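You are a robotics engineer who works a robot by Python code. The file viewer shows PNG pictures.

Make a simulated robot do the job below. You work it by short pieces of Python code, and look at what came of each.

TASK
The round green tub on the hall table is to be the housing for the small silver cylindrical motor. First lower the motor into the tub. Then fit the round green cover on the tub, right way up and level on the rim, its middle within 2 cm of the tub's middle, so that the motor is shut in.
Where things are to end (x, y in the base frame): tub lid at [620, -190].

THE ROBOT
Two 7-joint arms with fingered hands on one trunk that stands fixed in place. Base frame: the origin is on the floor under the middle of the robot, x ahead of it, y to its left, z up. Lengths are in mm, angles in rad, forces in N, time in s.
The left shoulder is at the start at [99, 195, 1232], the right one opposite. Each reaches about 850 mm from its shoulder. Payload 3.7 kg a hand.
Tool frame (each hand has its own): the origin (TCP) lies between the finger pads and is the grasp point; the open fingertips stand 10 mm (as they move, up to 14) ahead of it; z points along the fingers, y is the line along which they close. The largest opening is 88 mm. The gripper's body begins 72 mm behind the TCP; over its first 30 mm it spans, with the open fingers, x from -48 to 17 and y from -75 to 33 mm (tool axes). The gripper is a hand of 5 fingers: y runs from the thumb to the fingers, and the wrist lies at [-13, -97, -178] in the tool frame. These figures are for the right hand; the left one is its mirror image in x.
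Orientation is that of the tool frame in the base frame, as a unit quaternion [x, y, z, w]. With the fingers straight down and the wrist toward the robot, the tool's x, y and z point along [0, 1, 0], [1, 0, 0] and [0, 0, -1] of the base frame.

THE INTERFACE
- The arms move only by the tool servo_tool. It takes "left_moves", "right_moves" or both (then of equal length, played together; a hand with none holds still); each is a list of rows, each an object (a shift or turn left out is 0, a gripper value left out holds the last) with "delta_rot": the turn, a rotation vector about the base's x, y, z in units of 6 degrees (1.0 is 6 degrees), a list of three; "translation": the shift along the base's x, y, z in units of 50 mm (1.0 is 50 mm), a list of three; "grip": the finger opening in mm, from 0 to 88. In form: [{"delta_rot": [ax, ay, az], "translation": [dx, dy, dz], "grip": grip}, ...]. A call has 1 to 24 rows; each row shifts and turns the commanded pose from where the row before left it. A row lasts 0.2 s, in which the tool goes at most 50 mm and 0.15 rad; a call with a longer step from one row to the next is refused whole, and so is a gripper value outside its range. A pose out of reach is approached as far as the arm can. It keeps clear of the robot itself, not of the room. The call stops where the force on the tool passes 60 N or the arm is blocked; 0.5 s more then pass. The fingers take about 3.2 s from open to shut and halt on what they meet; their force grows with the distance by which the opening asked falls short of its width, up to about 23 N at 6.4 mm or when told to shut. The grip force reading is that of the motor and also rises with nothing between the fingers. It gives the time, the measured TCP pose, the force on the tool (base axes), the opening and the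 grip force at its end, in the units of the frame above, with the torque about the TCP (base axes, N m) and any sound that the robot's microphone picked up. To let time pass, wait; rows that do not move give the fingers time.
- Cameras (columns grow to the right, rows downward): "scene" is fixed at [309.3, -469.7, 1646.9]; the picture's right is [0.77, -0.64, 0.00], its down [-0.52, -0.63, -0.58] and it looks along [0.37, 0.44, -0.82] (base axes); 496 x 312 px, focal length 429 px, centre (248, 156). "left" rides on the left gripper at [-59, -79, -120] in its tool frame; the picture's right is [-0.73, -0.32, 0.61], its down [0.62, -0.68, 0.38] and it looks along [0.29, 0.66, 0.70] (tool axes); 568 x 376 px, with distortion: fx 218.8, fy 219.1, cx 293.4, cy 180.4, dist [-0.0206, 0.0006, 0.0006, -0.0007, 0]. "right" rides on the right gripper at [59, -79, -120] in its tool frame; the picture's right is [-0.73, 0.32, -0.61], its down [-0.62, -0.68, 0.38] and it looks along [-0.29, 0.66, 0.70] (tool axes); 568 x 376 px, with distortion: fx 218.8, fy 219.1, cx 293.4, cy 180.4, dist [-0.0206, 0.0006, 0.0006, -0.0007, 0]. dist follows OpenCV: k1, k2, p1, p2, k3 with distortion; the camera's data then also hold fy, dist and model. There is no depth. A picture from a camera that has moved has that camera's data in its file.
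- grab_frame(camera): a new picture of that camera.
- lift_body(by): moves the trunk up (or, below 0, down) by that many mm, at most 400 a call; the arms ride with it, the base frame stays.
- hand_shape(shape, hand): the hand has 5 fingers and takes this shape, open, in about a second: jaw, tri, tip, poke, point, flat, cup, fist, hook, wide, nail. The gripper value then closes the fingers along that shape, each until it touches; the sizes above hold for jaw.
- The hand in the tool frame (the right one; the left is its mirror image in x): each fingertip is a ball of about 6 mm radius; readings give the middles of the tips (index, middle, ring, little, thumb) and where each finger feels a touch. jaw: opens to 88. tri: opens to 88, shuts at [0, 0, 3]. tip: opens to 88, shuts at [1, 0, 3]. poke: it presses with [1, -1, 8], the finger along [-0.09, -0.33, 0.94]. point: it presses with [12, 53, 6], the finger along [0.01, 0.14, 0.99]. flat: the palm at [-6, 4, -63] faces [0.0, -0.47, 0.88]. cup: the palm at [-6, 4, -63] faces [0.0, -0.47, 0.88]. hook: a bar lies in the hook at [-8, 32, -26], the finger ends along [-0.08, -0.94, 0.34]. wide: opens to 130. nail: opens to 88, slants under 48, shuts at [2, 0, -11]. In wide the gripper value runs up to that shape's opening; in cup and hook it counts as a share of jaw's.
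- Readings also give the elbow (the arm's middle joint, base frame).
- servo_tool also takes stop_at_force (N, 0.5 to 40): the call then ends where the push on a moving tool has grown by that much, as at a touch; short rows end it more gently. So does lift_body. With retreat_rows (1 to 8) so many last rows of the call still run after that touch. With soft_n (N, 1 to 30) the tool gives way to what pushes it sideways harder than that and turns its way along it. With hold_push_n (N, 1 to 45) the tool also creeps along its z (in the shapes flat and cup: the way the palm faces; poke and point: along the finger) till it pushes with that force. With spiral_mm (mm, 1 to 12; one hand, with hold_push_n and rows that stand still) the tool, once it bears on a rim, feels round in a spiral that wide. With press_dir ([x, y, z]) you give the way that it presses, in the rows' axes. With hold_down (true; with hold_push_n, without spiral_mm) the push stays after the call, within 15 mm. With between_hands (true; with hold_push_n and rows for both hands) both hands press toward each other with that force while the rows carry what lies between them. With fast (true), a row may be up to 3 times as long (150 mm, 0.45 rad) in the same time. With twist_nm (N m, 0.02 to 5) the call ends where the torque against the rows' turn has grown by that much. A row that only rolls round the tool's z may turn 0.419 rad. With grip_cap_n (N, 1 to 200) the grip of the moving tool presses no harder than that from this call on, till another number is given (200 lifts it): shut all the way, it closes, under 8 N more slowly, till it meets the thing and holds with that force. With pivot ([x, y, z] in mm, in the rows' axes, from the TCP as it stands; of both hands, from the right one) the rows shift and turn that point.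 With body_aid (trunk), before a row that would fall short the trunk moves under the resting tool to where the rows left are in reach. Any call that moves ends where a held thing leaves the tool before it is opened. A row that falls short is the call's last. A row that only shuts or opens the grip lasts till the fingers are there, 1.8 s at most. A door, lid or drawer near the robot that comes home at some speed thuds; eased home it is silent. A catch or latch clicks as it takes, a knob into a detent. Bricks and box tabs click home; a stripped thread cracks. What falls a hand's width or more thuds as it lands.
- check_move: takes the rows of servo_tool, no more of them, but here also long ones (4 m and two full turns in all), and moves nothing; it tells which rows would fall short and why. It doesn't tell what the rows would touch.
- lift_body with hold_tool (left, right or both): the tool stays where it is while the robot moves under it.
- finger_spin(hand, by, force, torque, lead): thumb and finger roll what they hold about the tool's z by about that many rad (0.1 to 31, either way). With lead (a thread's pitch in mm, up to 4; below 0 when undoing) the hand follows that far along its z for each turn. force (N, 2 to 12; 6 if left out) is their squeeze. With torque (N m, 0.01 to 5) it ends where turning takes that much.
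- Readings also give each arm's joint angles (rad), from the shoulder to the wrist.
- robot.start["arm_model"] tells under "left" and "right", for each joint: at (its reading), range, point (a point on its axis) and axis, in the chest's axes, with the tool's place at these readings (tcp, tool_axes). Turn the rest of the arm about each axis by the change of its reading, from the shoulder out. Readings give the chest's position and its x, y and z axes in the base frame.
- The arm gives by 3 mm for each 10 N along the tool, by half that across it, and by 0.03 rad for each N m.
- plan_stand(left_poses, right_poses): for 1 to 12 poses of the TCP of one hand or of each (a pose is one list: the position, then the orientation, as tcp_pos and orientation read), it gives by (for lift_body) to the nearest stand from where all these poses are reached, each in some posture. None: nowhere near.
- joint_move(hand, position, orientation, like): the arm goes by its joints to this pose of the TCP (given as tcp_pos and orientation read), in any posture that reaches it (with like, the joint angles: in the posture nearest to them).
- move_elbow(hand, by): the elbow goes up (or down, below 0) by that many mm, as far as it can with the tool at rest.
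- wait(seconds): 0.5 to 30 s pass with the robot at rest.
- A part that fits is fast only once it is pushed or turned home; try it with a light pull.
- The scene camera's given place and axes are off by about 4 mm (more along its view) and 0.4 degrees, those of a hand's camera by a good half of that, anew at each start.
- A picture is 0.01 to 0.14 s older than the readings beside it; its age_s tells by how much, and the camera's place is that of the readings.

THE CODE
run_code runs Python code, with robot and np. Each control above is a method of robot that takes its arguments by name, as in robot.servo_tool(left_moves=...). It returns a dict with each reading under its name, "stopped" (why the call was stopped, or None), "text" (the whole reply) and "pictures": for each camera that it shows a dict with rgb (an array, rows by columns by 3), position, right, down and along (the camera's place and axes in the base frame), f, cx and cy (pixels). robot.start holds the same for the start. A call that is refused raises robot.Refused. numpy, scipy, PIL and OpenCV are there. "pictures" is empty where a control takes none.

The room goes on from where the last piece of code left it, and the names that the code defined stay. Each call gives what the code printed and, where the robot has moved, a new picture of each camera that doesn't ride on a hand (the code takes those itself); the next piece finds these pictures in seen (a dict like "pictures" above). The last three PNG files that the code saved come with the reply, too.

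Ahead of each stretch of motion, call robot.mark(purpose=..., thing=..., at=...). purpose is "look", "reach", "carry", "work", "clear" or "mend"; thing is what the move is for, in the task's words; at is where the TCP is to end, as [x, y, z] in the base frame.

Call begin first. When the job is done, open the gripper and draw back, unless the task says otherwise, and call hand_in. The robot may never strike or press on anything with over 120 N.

Request:
begin()

```text
The code runs in /workdir/runs/start0.
time: 0.0
left_tcp_pos: [595.6, 54.4, 1085.6]
left_orientation: [0.707, 0.707, -0.001, -0.001]
left_wrist_force: [0.1, 0.8, 0.3]
left_wrist_torque: [0.0, 0.04, -0.02]
left_finger_gap: 87.6
left_gripper_force: 0.1
left_shape: jaw
left_fingertips: [[-4.9, 50.0, 2.3], [9.8, 50.4, 3.7], [22.6, 49.8, 0.0], [36.0, 47.7, -15.8], [-0.1, -49.8, 0.8]]
left_joint angles: [1.031, 0.152, -0.541, 1.904, 0.267, -2.005, 0.623]
left_elbow: [369.1, 228.4, 1035.1]
right_tcp_pos: [475.4, -399.0, 1123.7]
right_orientation: [0.707, 0.707, 0.0, 0.0]
right_wrist_force: [1.2, -0.3, -0.7]
right_wrist_torque: [0.01, 0.01, -0.02]
right_finger_gap: 87.9
right_gripper_force: 0.0
right_shape: jaw
right_fingertips: [[5.5, 49.2, 2.0], [-9.0, 50.0, 3.1], [-23.0, 49.5, 0.4], [-36.8, 48.5, -15.9], [-0.2, -49.5, 0.4]]
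right_joint angles: [0.599, 1.854, -0.375, 2.138, 1.494, -0.925, 0.569]
right_elbow: [88.7, -516.7, 1317.0]
trunk travel left (down, up): [-251.0, 165.0]
chest position: [79.3, -0.8, 1235.1]
chest axes: [[0.9863, 0.0, -0.165], [0.0, 1.0, 0.0], [0.165, 0.0, 0.9863]]
at 0 s; pictures: scene
```

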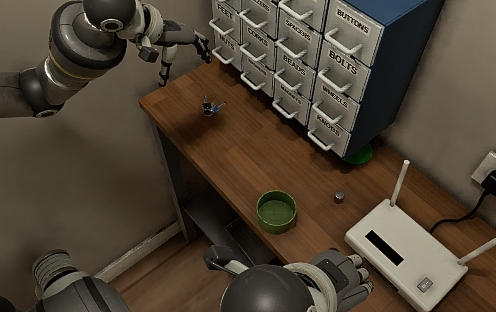

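```python
from PIL import Image
import cv2
print(robot.start.keys())
print(robot.start['arm_model'])
def grab(c):
    r=robot.grab_frame(camera=c)
    return r['pictures'][c]
P={c:grab(c) for c in ['scene','left','right']}
def save(p,name,s=3,box=None):
    im=Image.fromarray(p['rgb'] if isinstance(p,dict) else p)
    if box: im=im.crop(box)
    im=im.resize((int(im.width*s),int(im.height*s)),Image.BICUBIC); im.save(name)
for c in P:
    print(c,{k:v for k,v in P[c].items() if k!='rgb'})
    save(P[c],c+'.png',3 if c=='scene' else 2.5)
```

```text
dict_keys(['stopped', 'text', 'time', 'left_tcp_pos', 'left_orientation', 'left_wrist_force', 'left_wrist_torque', 'left_finger_gap', 'left_gripper_force', 'left_shape', 'left_fingertips', 'left_joint angles', 'left_elbow', 'right_tcp_pos', 'right_orientation', 'right_wrist_force', 'right_wrist_torque', 'right_finger_gap', 'right_gripper_force', 'right_shape', 'right_fingertips', 'right_joint angles', 'right_elbow', 'trunk travel left (down, up)', 'chest position', 'chest axes', 'pictures', 'arm_model'])
{'left': {'at': [1.03079, 0.15219, -0.54018, 1.90503, 0.26634, -2.00538, 0.62396], 'range': [[-1.15192, 2.96706], [-0.40143, 2.56563], [-2.56563, 2.56563], [0.03491, 2.51327], [-2.86234, 2.86234], [-2.00713, 2.00713], [-3.00197, 3.00197]], 'point': [[20.0, 125.0, 0.0], [20.0, 195.0, 0.0], [104.6, 210.1, -50.7], [317.4, 230.2, -148.3], [366.2, 177.4, -74.8], [408.3, 66.7, 97.2], [448.2, 66.7, 59.4]], 'axis': [[0.0, -1.0, 0.0], [0.5141, 0.0, 0.8577], [-0.8478, -0.1516, 0.5082], [-0.1529, -0.8477, -0.508], [-0.2016, 0.5299, -0.8237], [-0.4022, -0.8116, -0.4237], [-0.7252, -0.0001, 0.6885]], 'slides': [False, False, False, False, False, False, False], 'tcp': [533.2, 54.1, -62.2], 'tool_axes': [[-0.0001, 1.0, 0.0001], [0.9863, 0.0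, 0.1648], [0.1648, 0.0001, -0.9863]]}, 'right': {'at': [0.59812, 1.85267, -0.37542, 2.13803, 1.49418, -0.9245, 0.5688], 'range': [[-1.15192, 2.96706], [-0.40143, 2.56563], [-2.56563, 2.56563], [0.03491, 2.51327], [-2.86234, 2.86234], [-2.00713, 2.00713], [-3.00197, 3.00197]], 'point': [[20.0, -125.0, 0.0], [20.0, -195.0, 0.0], [4.4, -290.9, 23.0], [-3.1, -517.7, 83.5], [97.0, -501.4, 100.2], [284.9, -411.6, 115.4], [324.8, -411.6, 77.6]], 'axis': [[0.0, -1.0, 0.0], [-0.8264, 0.0, -0.5632], [-0.1567, -0.9605, 0.2299], [-0.2002, 0.2588, 0.945], [0.8999, 0.4301, 0.0729], [0.3711, -0.8426, 0.3904], [0.7249, 0.0001, -0.6888]], 'slides': [False, False, False, False, False, False, False], 'tcp': [409.7, -398.9, -44.0], 'tool_axes': [[-0.0001, 1.0, 0.0001], [0.9864, 0.0, 0.1644], [0.1644, 0.0001, -0.9864]]}}
scene {'position': array([ 309.3, -469.7, 1646.9]), 'right': array([ 0.7686, -0.6397,  0.    ]), 'down': array([-0.5218, -0.6269, -0.5785]), 'along': array([ 0.3701,  0.4447, -0.8157]), 'f': 428.6, 'cx': 248.0, 'cy': 156.0, 'age_s': 0.094}
left {'position': array([ 514.8,   -5.1, 1205.3]), 'right': array([-0.322 , -0.7263, -0.6072]), 'down': array([-0.6823,  0.6227, -0.3829]), 'along': array([ 0.6562,  0.291 , -0.6962]), 'f': 218.8, 'cx': 293.4, 'cy': 180.4, 'fy': 219.1, 'dist': array([-0.0206,  0.0006,  0.0006, -0.0007,  0.    ]), 'model': 'radial', 'age_s': 0.021}
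right {'position': array([ 395.9, -339.7, 1243.8]), 'right': array([ 0.3244, -0.7253,  0.6072]), 'down': array([-0.6804, -0.6249, -0.3829]), 'along': array([ 0.6572, -0.2888, -0.6961]), 'f': 218.8, 'cx': 293.4, 'cy': 180.4, 'fy': 219.1, 'dist': array([-0.0206,  0.0006,  0.0006, -0.0007,  0.    ]), 'model': 'radial', 'age_s': 0.033}
at 0 s; pictures: scene.png, left.png, right.png
```

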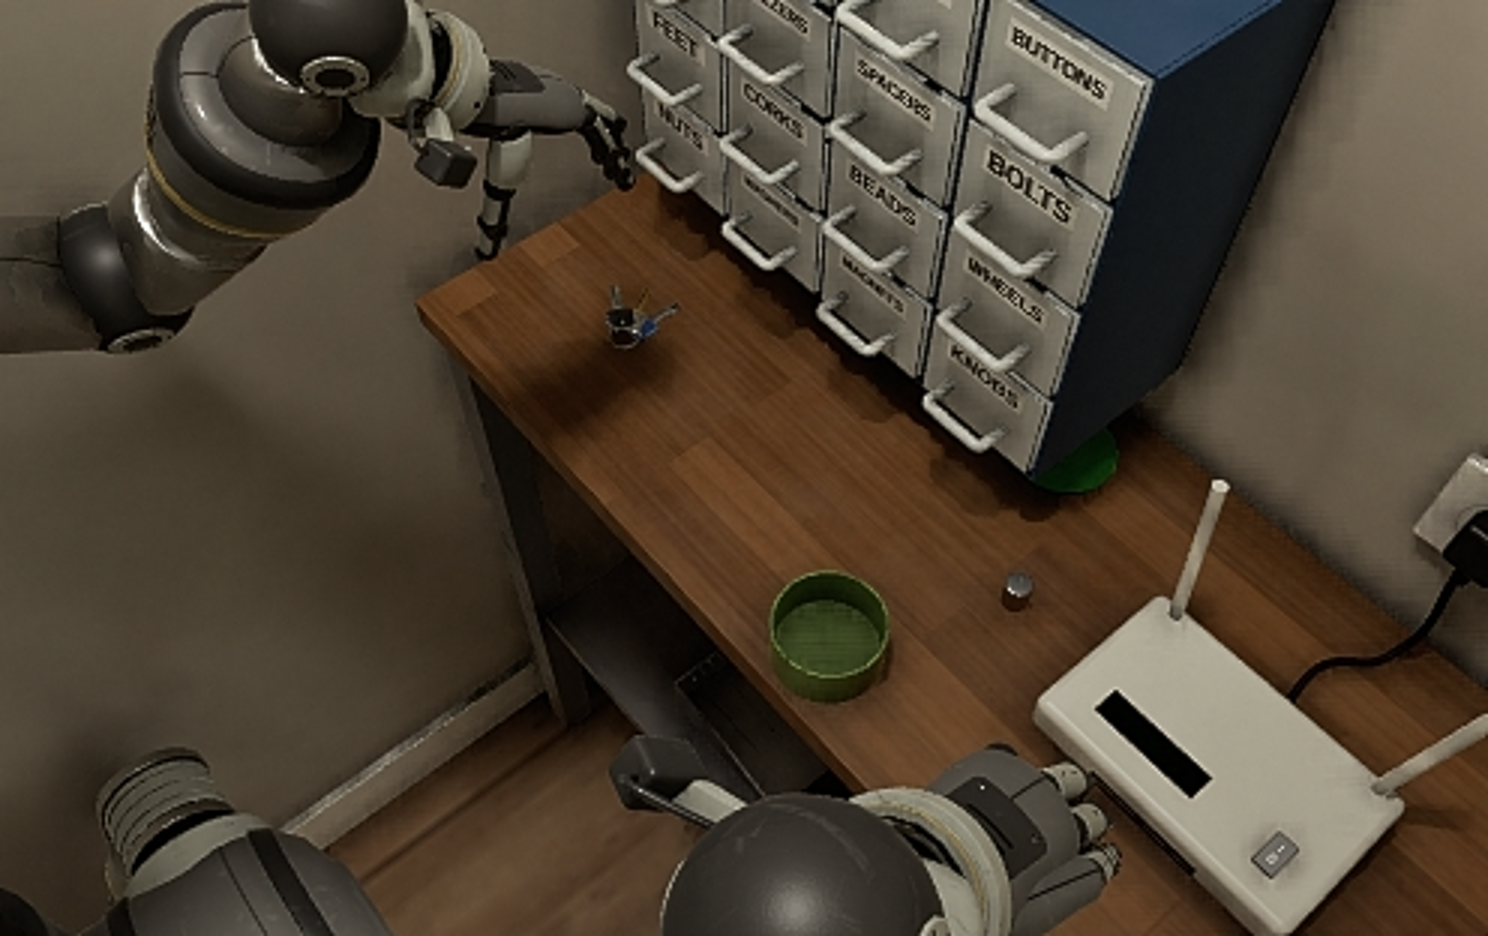

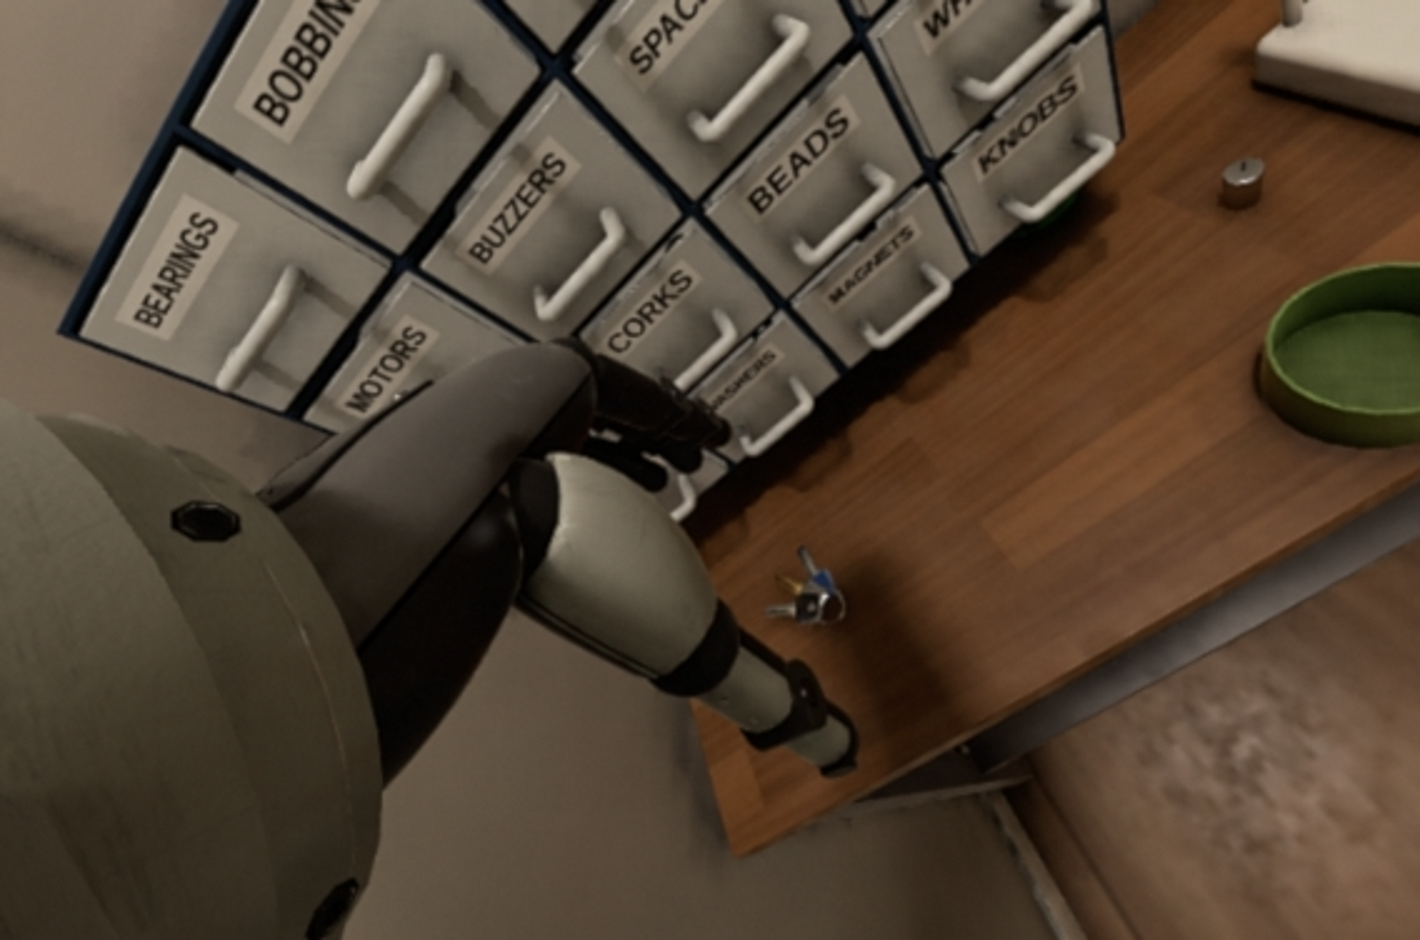

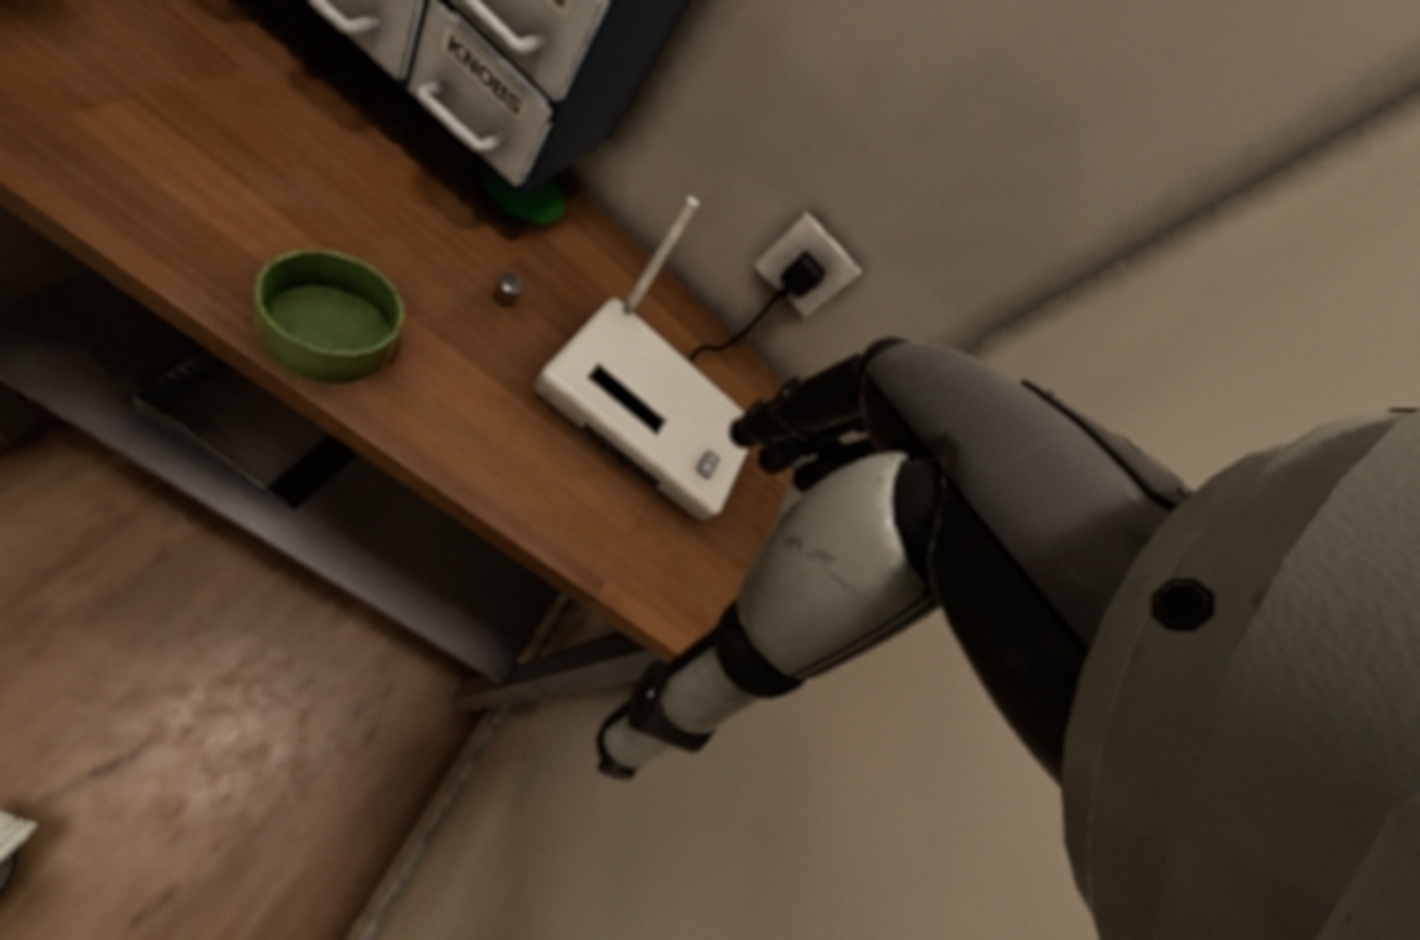

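```python
def avg(c,n=6):
    ps=[grab(c) for _ in range(n)]
    p=dict(ps[0]); p['rgb']=np.mean([q['rgb'].astype(float) for q in ps],0).round().astype(np.uint8); return p
P={c:avg(c) for c in ['scene','left','right']}
def ray(p,u,v):
    if 'dist' in p:
        K=np.array([[p['f'],0,p['cx']],[0,p['fy'],p['cy']],[0,0,1]])
        x,y=cv2.undistortPoints(np.array([[[u,v]]],float),K,np.array(p['dist'],float))[0,0]
    else: x,y=(u-p['cx'])/p['f'],(v-p['cy'])/p['f']
    d=p['right']*x+p['down']*y+p['along']; return np.array(p['position'],float),d/np.linalg.norm(d)
def proj(p,X):
    X=np.atleast_2d(np.array(X,float))-p['position']
    c=np.stack([X@p['right'],X@p['down'],X@p['along']],1)
    if 'dist' in p:
        K=np.array([[p['f'],0,p['cx']],[0,p['fy'],p['cy']],[0,0,1]])
        return cv2.projectPoints(c,np.zeros(3),np.zeros(3),K,np.array(p['dist'],float))[0][:,0]
    return c[:,:2]/c[:,2:]*p['f']+[p['cx'],p['cy']]
def onz(p,u,v,z):
    o,d=ray(p,u,v); return o+d*(z-o[2])/d[2]
def tri(obs):
    A=np.zeros((3,3));b=np.zeros(3);rs=[ray(*o) for o in obs]
    for o,d in rs:
        M=np.eye(3)-np.outer(d,d);A+=M;b+=M@o
    X=np.linalg.solve(A,b)
    return X.round(1),[round(float(np.linalg.norm(np.cross(X-o,d))),1) for o,d in rs]
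from PIL import ImageDraw
def zoom(p,box,s,name,gain=1.0,pts=None,step=10,gamma=1.0):
    a=np.clip(((p['rgb'].astype(float)/255)**gamma)*255*gain,0,255).astype(np.uint8)
    im=Image.fromarray(a).crop(box); im=im.resize((im.width*s,im.height*s),Image.BICUBIC)
    d=ImageDraw.Draw(im)
    for u in range((box[0]//step+1)*step,box[2],step):
        x=(u-box[0]+.5)*s; d.line([x,0,x,8],fill='yellow'); d.text((x+2,8),str(u),fill='yellow')
    for v in range((box[1]//step+1)*step,box[3],step):
        y=(v-box[1]+.5)*s; d.line([0,y,8,y],fill='yellow'); d.text((10,y-5),str(v),fill='yellow')
    if pts is not None:
        for u,v in pts:
            x=(u-box[0]+.5)*s;y=(v-box[1]+.5)*s; d.ellipse([x-1.5,y-1.5,x+1.5,y+1.5],fill='red')
    im.save(name)
zoom(P['scene'],(245,120,405,245),8,'a.png',1.2,gamma=.75)
zoom(P['right'],(90,45,250,165),8,'b.png',1.2,gamma=.75)
zoom(P['left'],(390,30,568,190),7,'c.png',1.2,gamma=.75)
```

```text
at 0 s; pictures: a.png, b.png, c.png
```

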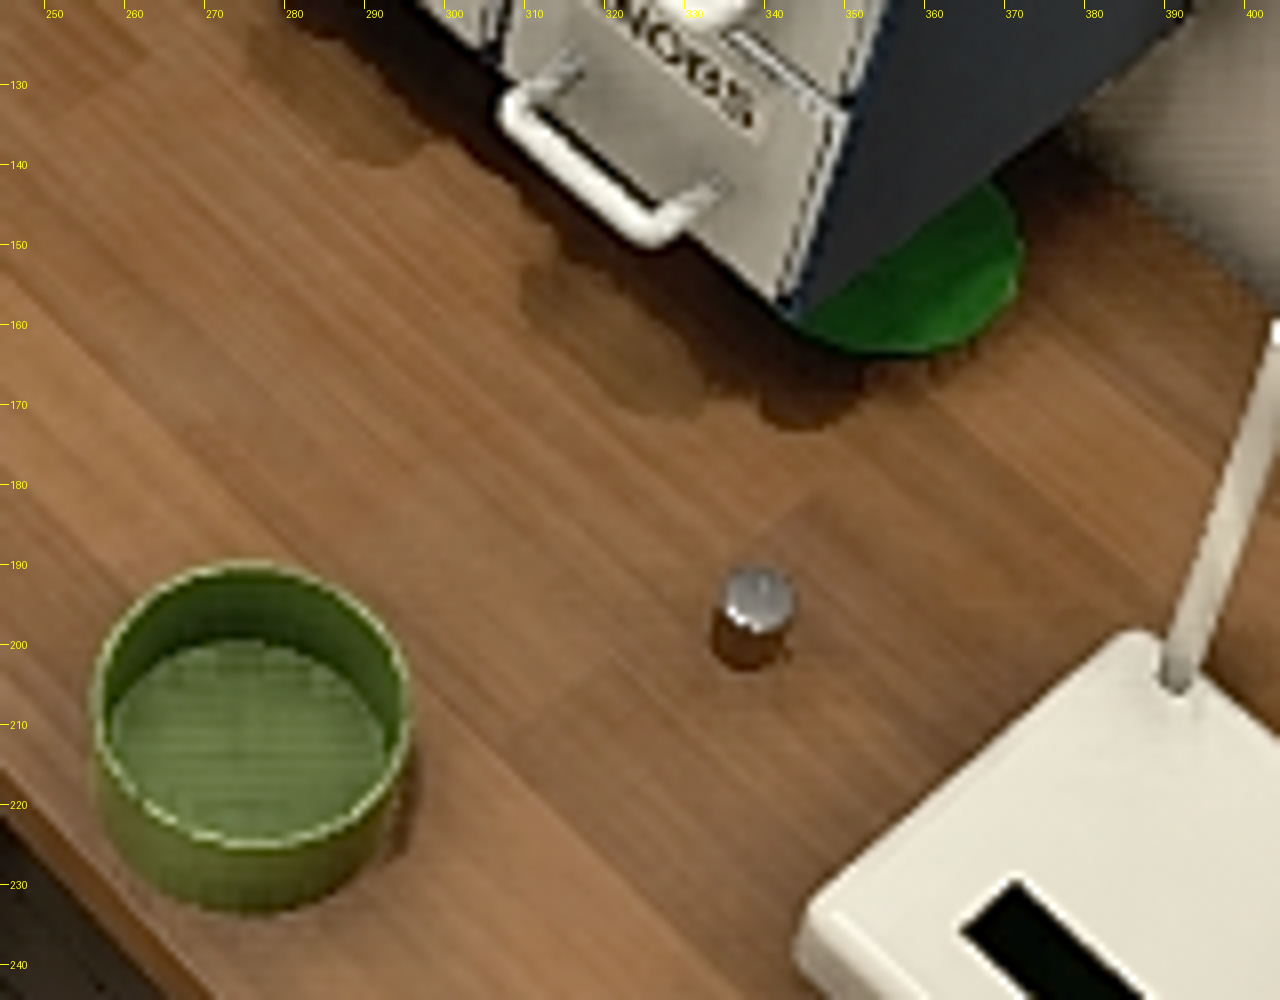

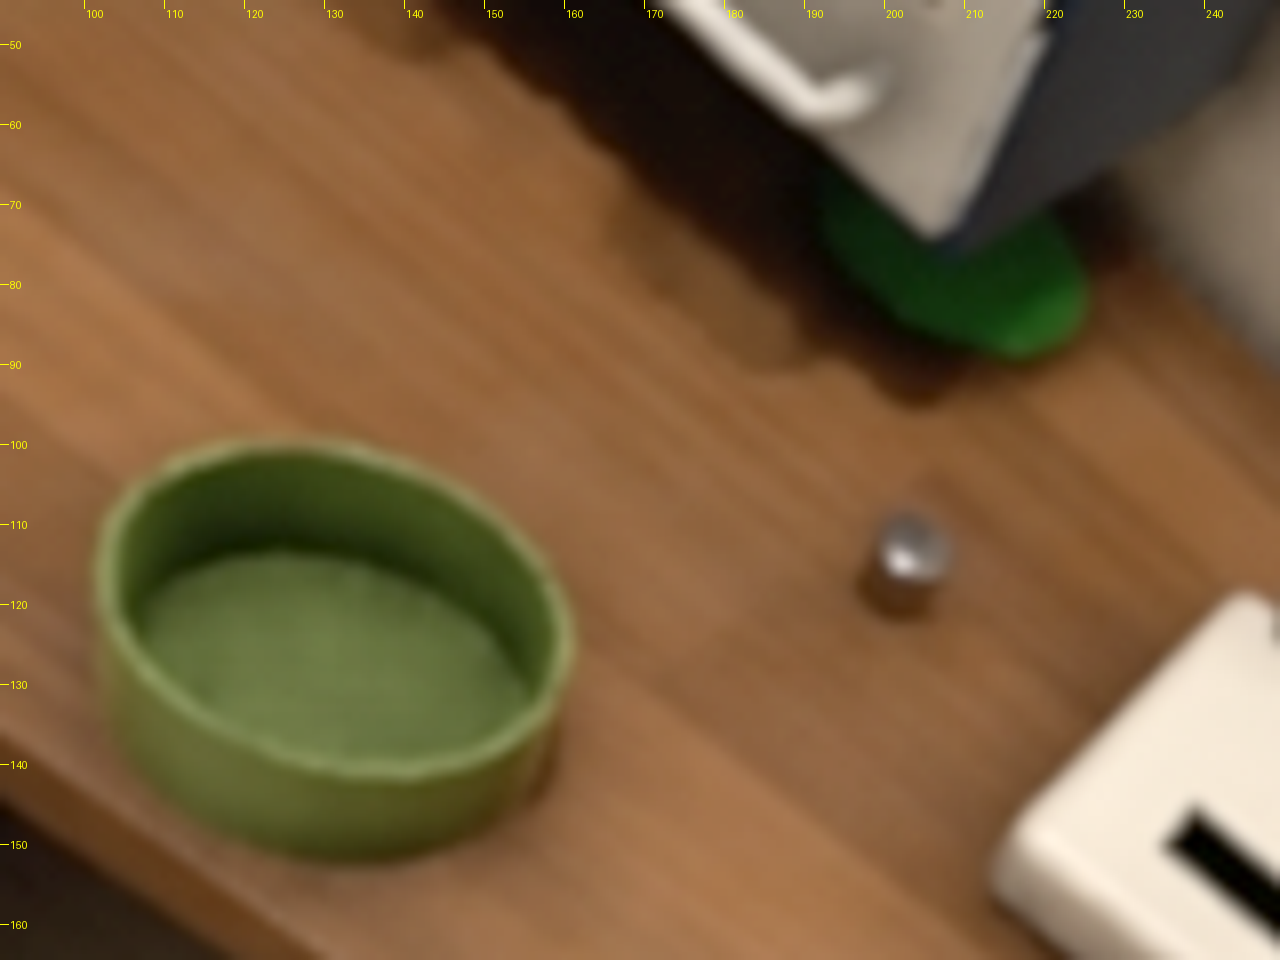

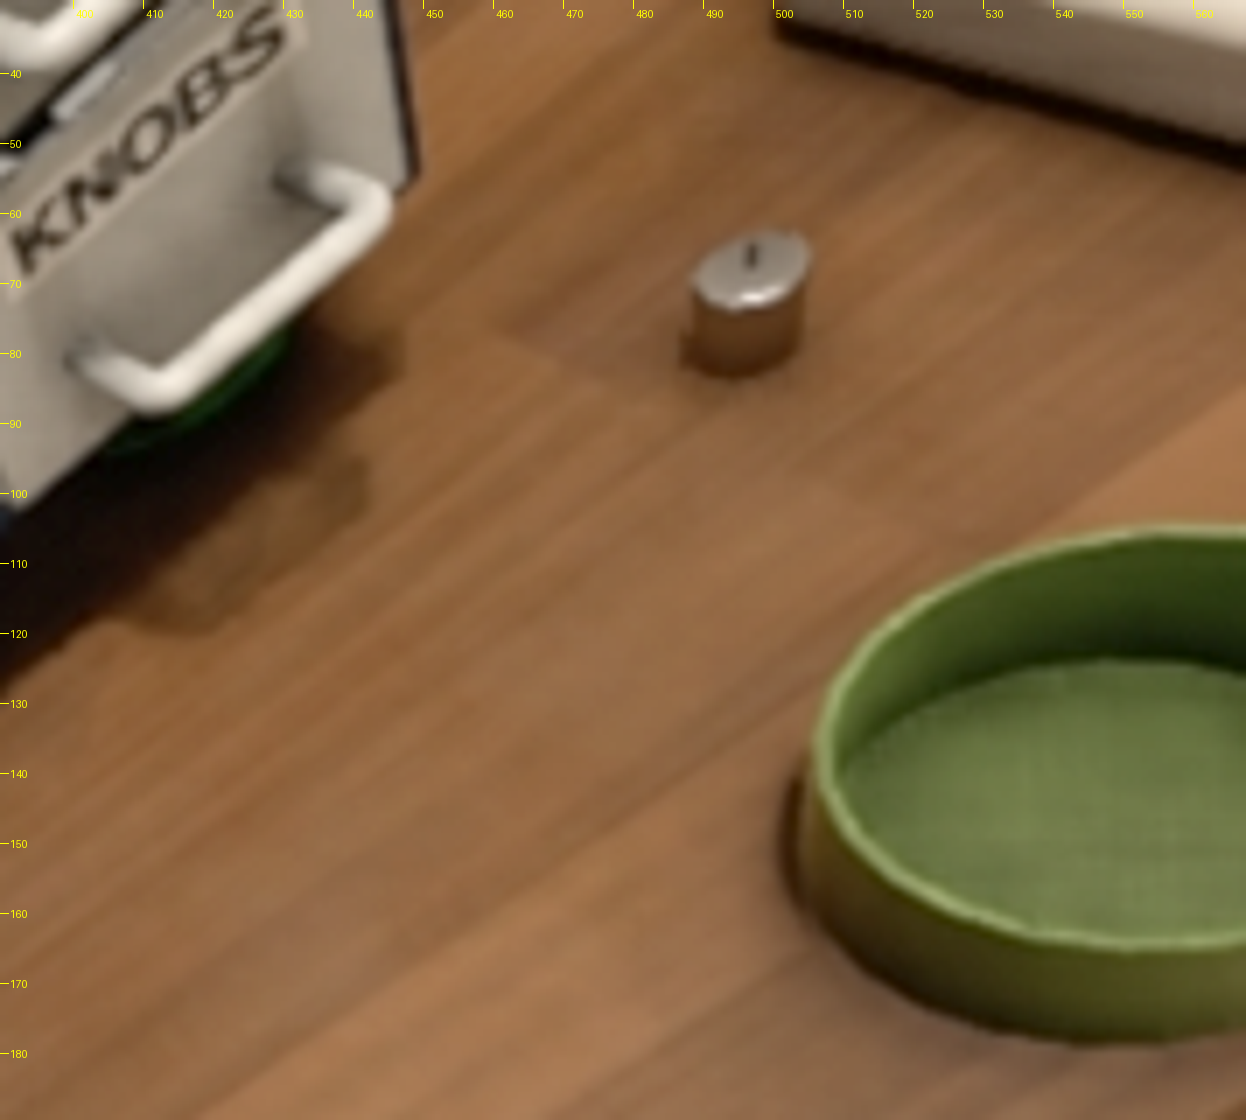

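```python
S,L,R=P['scene'],P['left'],P['right']
print('motor top',tri([(S,339.4,194.4),(R,203.8,113.2),(L,496.8,68)]))
print('cab corner',tri([(S,343.5,159.5),(R,208,76.5),(L,449.5,55)]))
print('table corner',tri([(S,138.5,100.5),(L,295,342)]))
print('antenna top',tri([(S,406,161.5),(R,276.5,80)]))
print('antenna base',tri([(S,391.5,204.5),(R,251.5,123.5)]))
print('knobs handle r',tri([(S,326,148),(R,191.5,57.5),(L,443,58.5)]))
print('knobs handle l',tri([(S,308.5,133),(R,169,36),(L,412,85)]))
from scipy.optimize import least_squares
def fitcircle(obs,x0,fixz=None,fixr=None):
    def res(x):
        z=x[2] if fixz is None else fixz
        r=x[3] if fixr is None else fixr
        out=[]
        for p,pts in obs:
            t=np.linspace(0,2*np.pi,1440)
            c=proj(p,np.stack([x[0]+r*np.cos(t),x[1]+r*np.sin(t),0*t+z],1))
            for u,v in pts:
                X=onz(p,u,v,z); s=np.sign(np.hypot(X[0]-x[0],X[1]-x[1])-r)
                out.append(s*np.min(np.hypot(c[:,0]-u,c[:,1]-v)))
        return np.array(out)
    r=least_squares(res,x0,diff_step=1e-4,x_scale=1); return r.x.round(1),r.fun.round(1)
def zp(box,s,pts): return [(x/s+box[0]-.5,y/s+box[1]-.5) for x,y in pts]
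rimS=zp((245,120),8,[(245,565),(97,705),(407,705),(255,843),(140,610),(360,610),(145,803),(365,800)])
rimR=zp((90,45),8,[(290,445),(105,565),(567,640),(400,770),(200,715),(480,510),(150,483),(520,730)])
rimL=zp((390,30),7,[(1180,530),(825,745),(1140,945),(900,620),(900,875),(1030,555)])
print('rim',fitcircle([(S,rimS),(R,rimR),(L,rimL)],[620,-190,850,45]))
```

```text
motor top (array([ 747.6, -242.6,  854.3]), [6.4, 5.0, 1.9])
cab corner (array([ 790.1, -203.7,  901.9]), [6.3, 3.6, 3.0])
table corner (array([563.2, 251.3, 870.1]), [1.8, 1.8])
antenna top (array([ 826.5, -311.8,  987. ]), [3.0, 3.0])
antenna base (array([ 816.7, -329.8,  857.4]), [3.3, 3.3])
knobs handle r (array([ 761.5, -173.3,  935.7]), [6.3, 4.4, 2.6])
knobs handle l (array([ 761.7, -123.1,  936.3]), [6.2, 3.6, 2.9])
rim (array([ 617. , -186.3,  871.1,   39.3]), array([ 3.5, -0.6,  1.4, -3. ,  1.6,  3. , -2.6, -1.6, -1.7,  0.7, -0.2,
        1.9,  2.1, -1.9, -0.8,  1.1,  0.1, -0.8,  0.4, -0.4, -0.5, -0.2]))
at 0 s; pictures: none, as the robot has not moved
```

```python
zoom(P['scene'],(335,140,496,312),7,'a.png',1.0,gamma=.85)
zoom(P['right'],(200,65,360,225),7,'b.png',1.0,gamma=.85)
zoom(P['scene'],(125,0,300,135),8,'c.png',1.2,gamma=.75)
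```

```text
at 0 s; pictures: a.png, b.png, c.png
```

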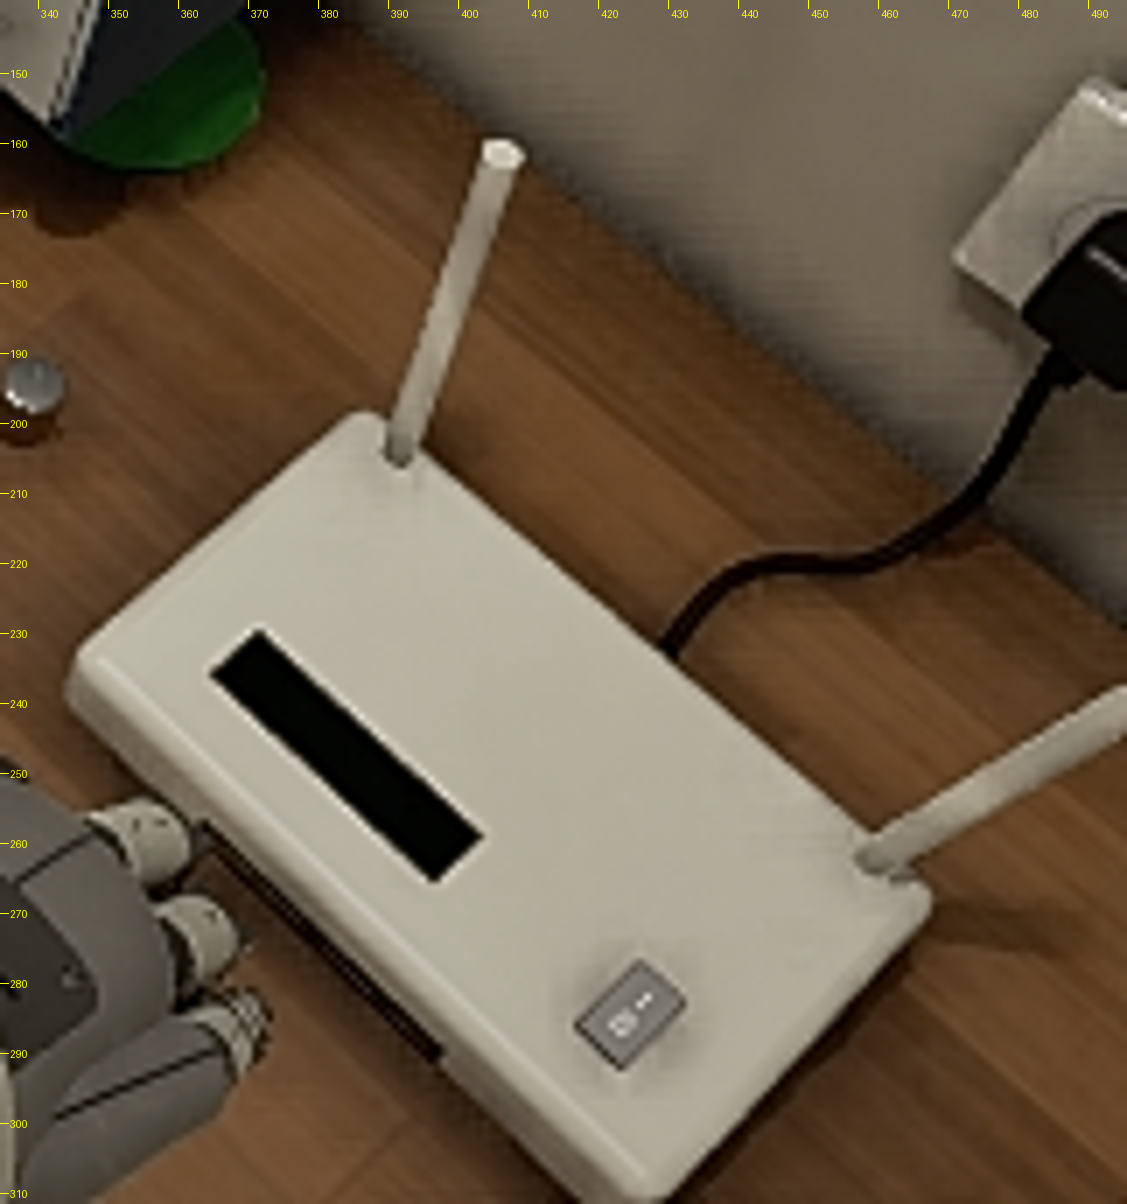

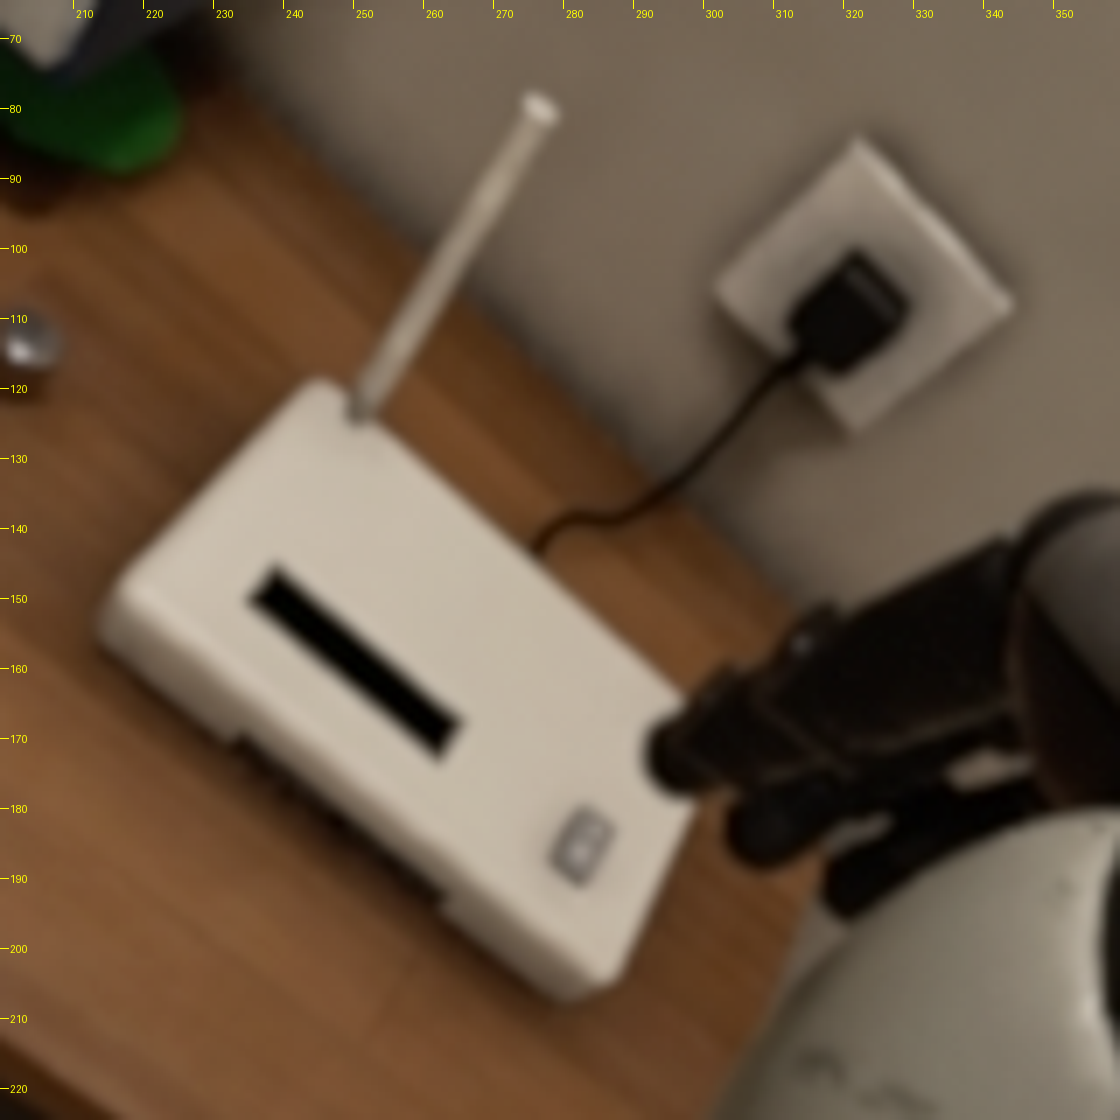

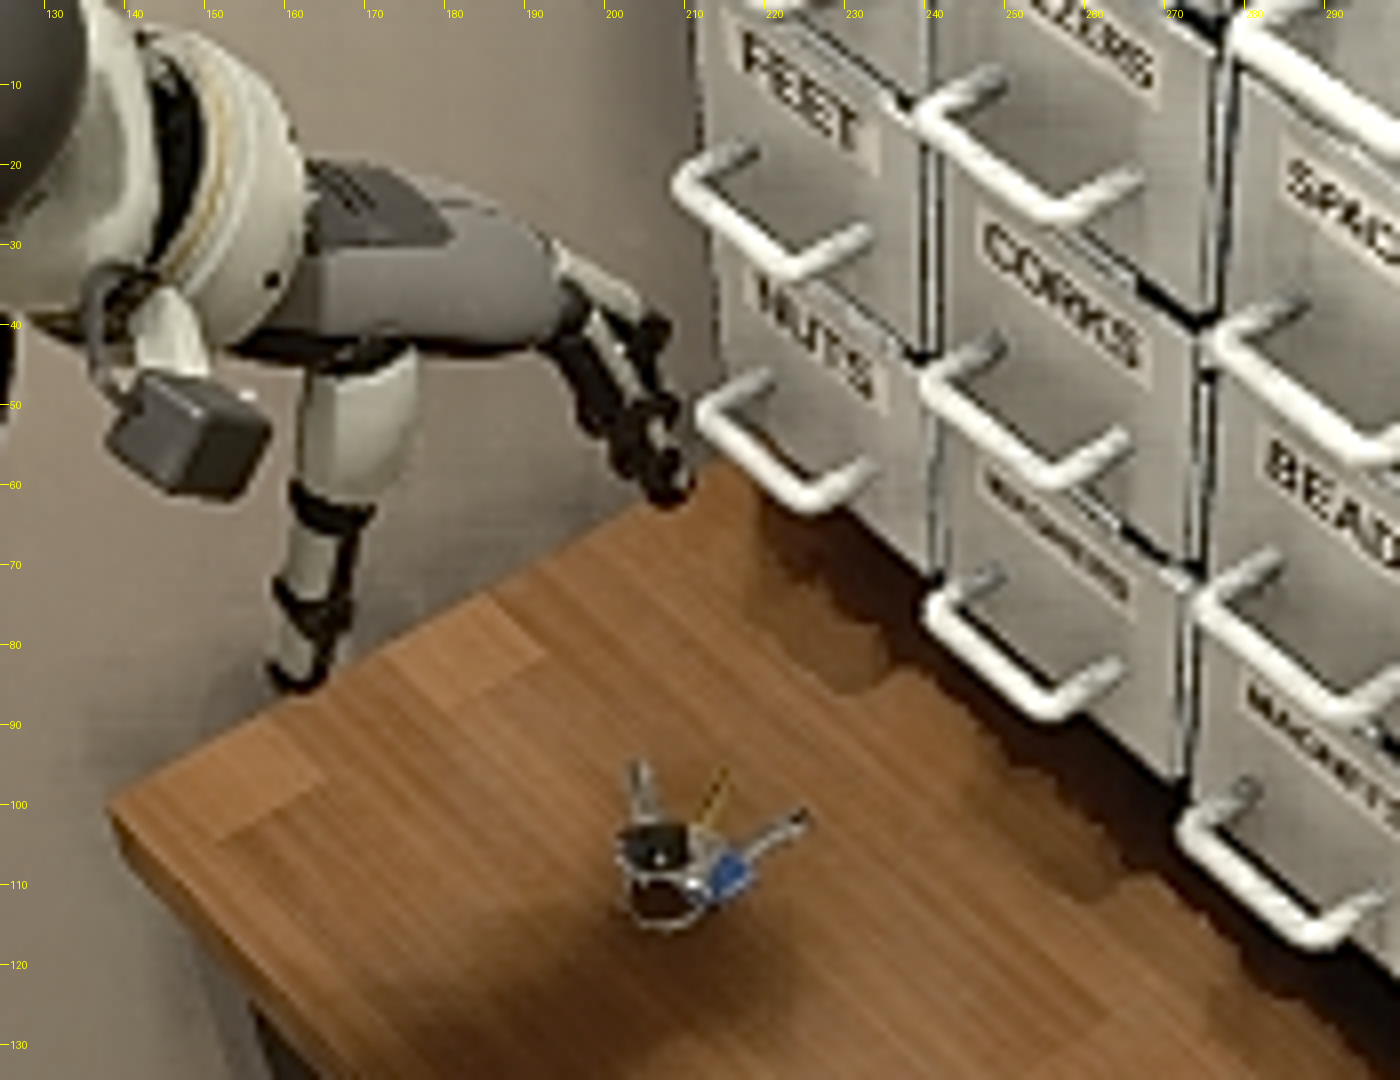

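```python
zoom(P['left'],(230,130,400,355),5,'a.png',1.2,gamma=.75)
zoom(P['left'],(200,0,460,190),5,'b.png',1.2,gamma=.75)
zoom(P['scene'],(260,0,450,170),7,'c.png',1.2,gamma=.75)
```

```text
at 0 s; pictures: a.png, b.png, c.png
```

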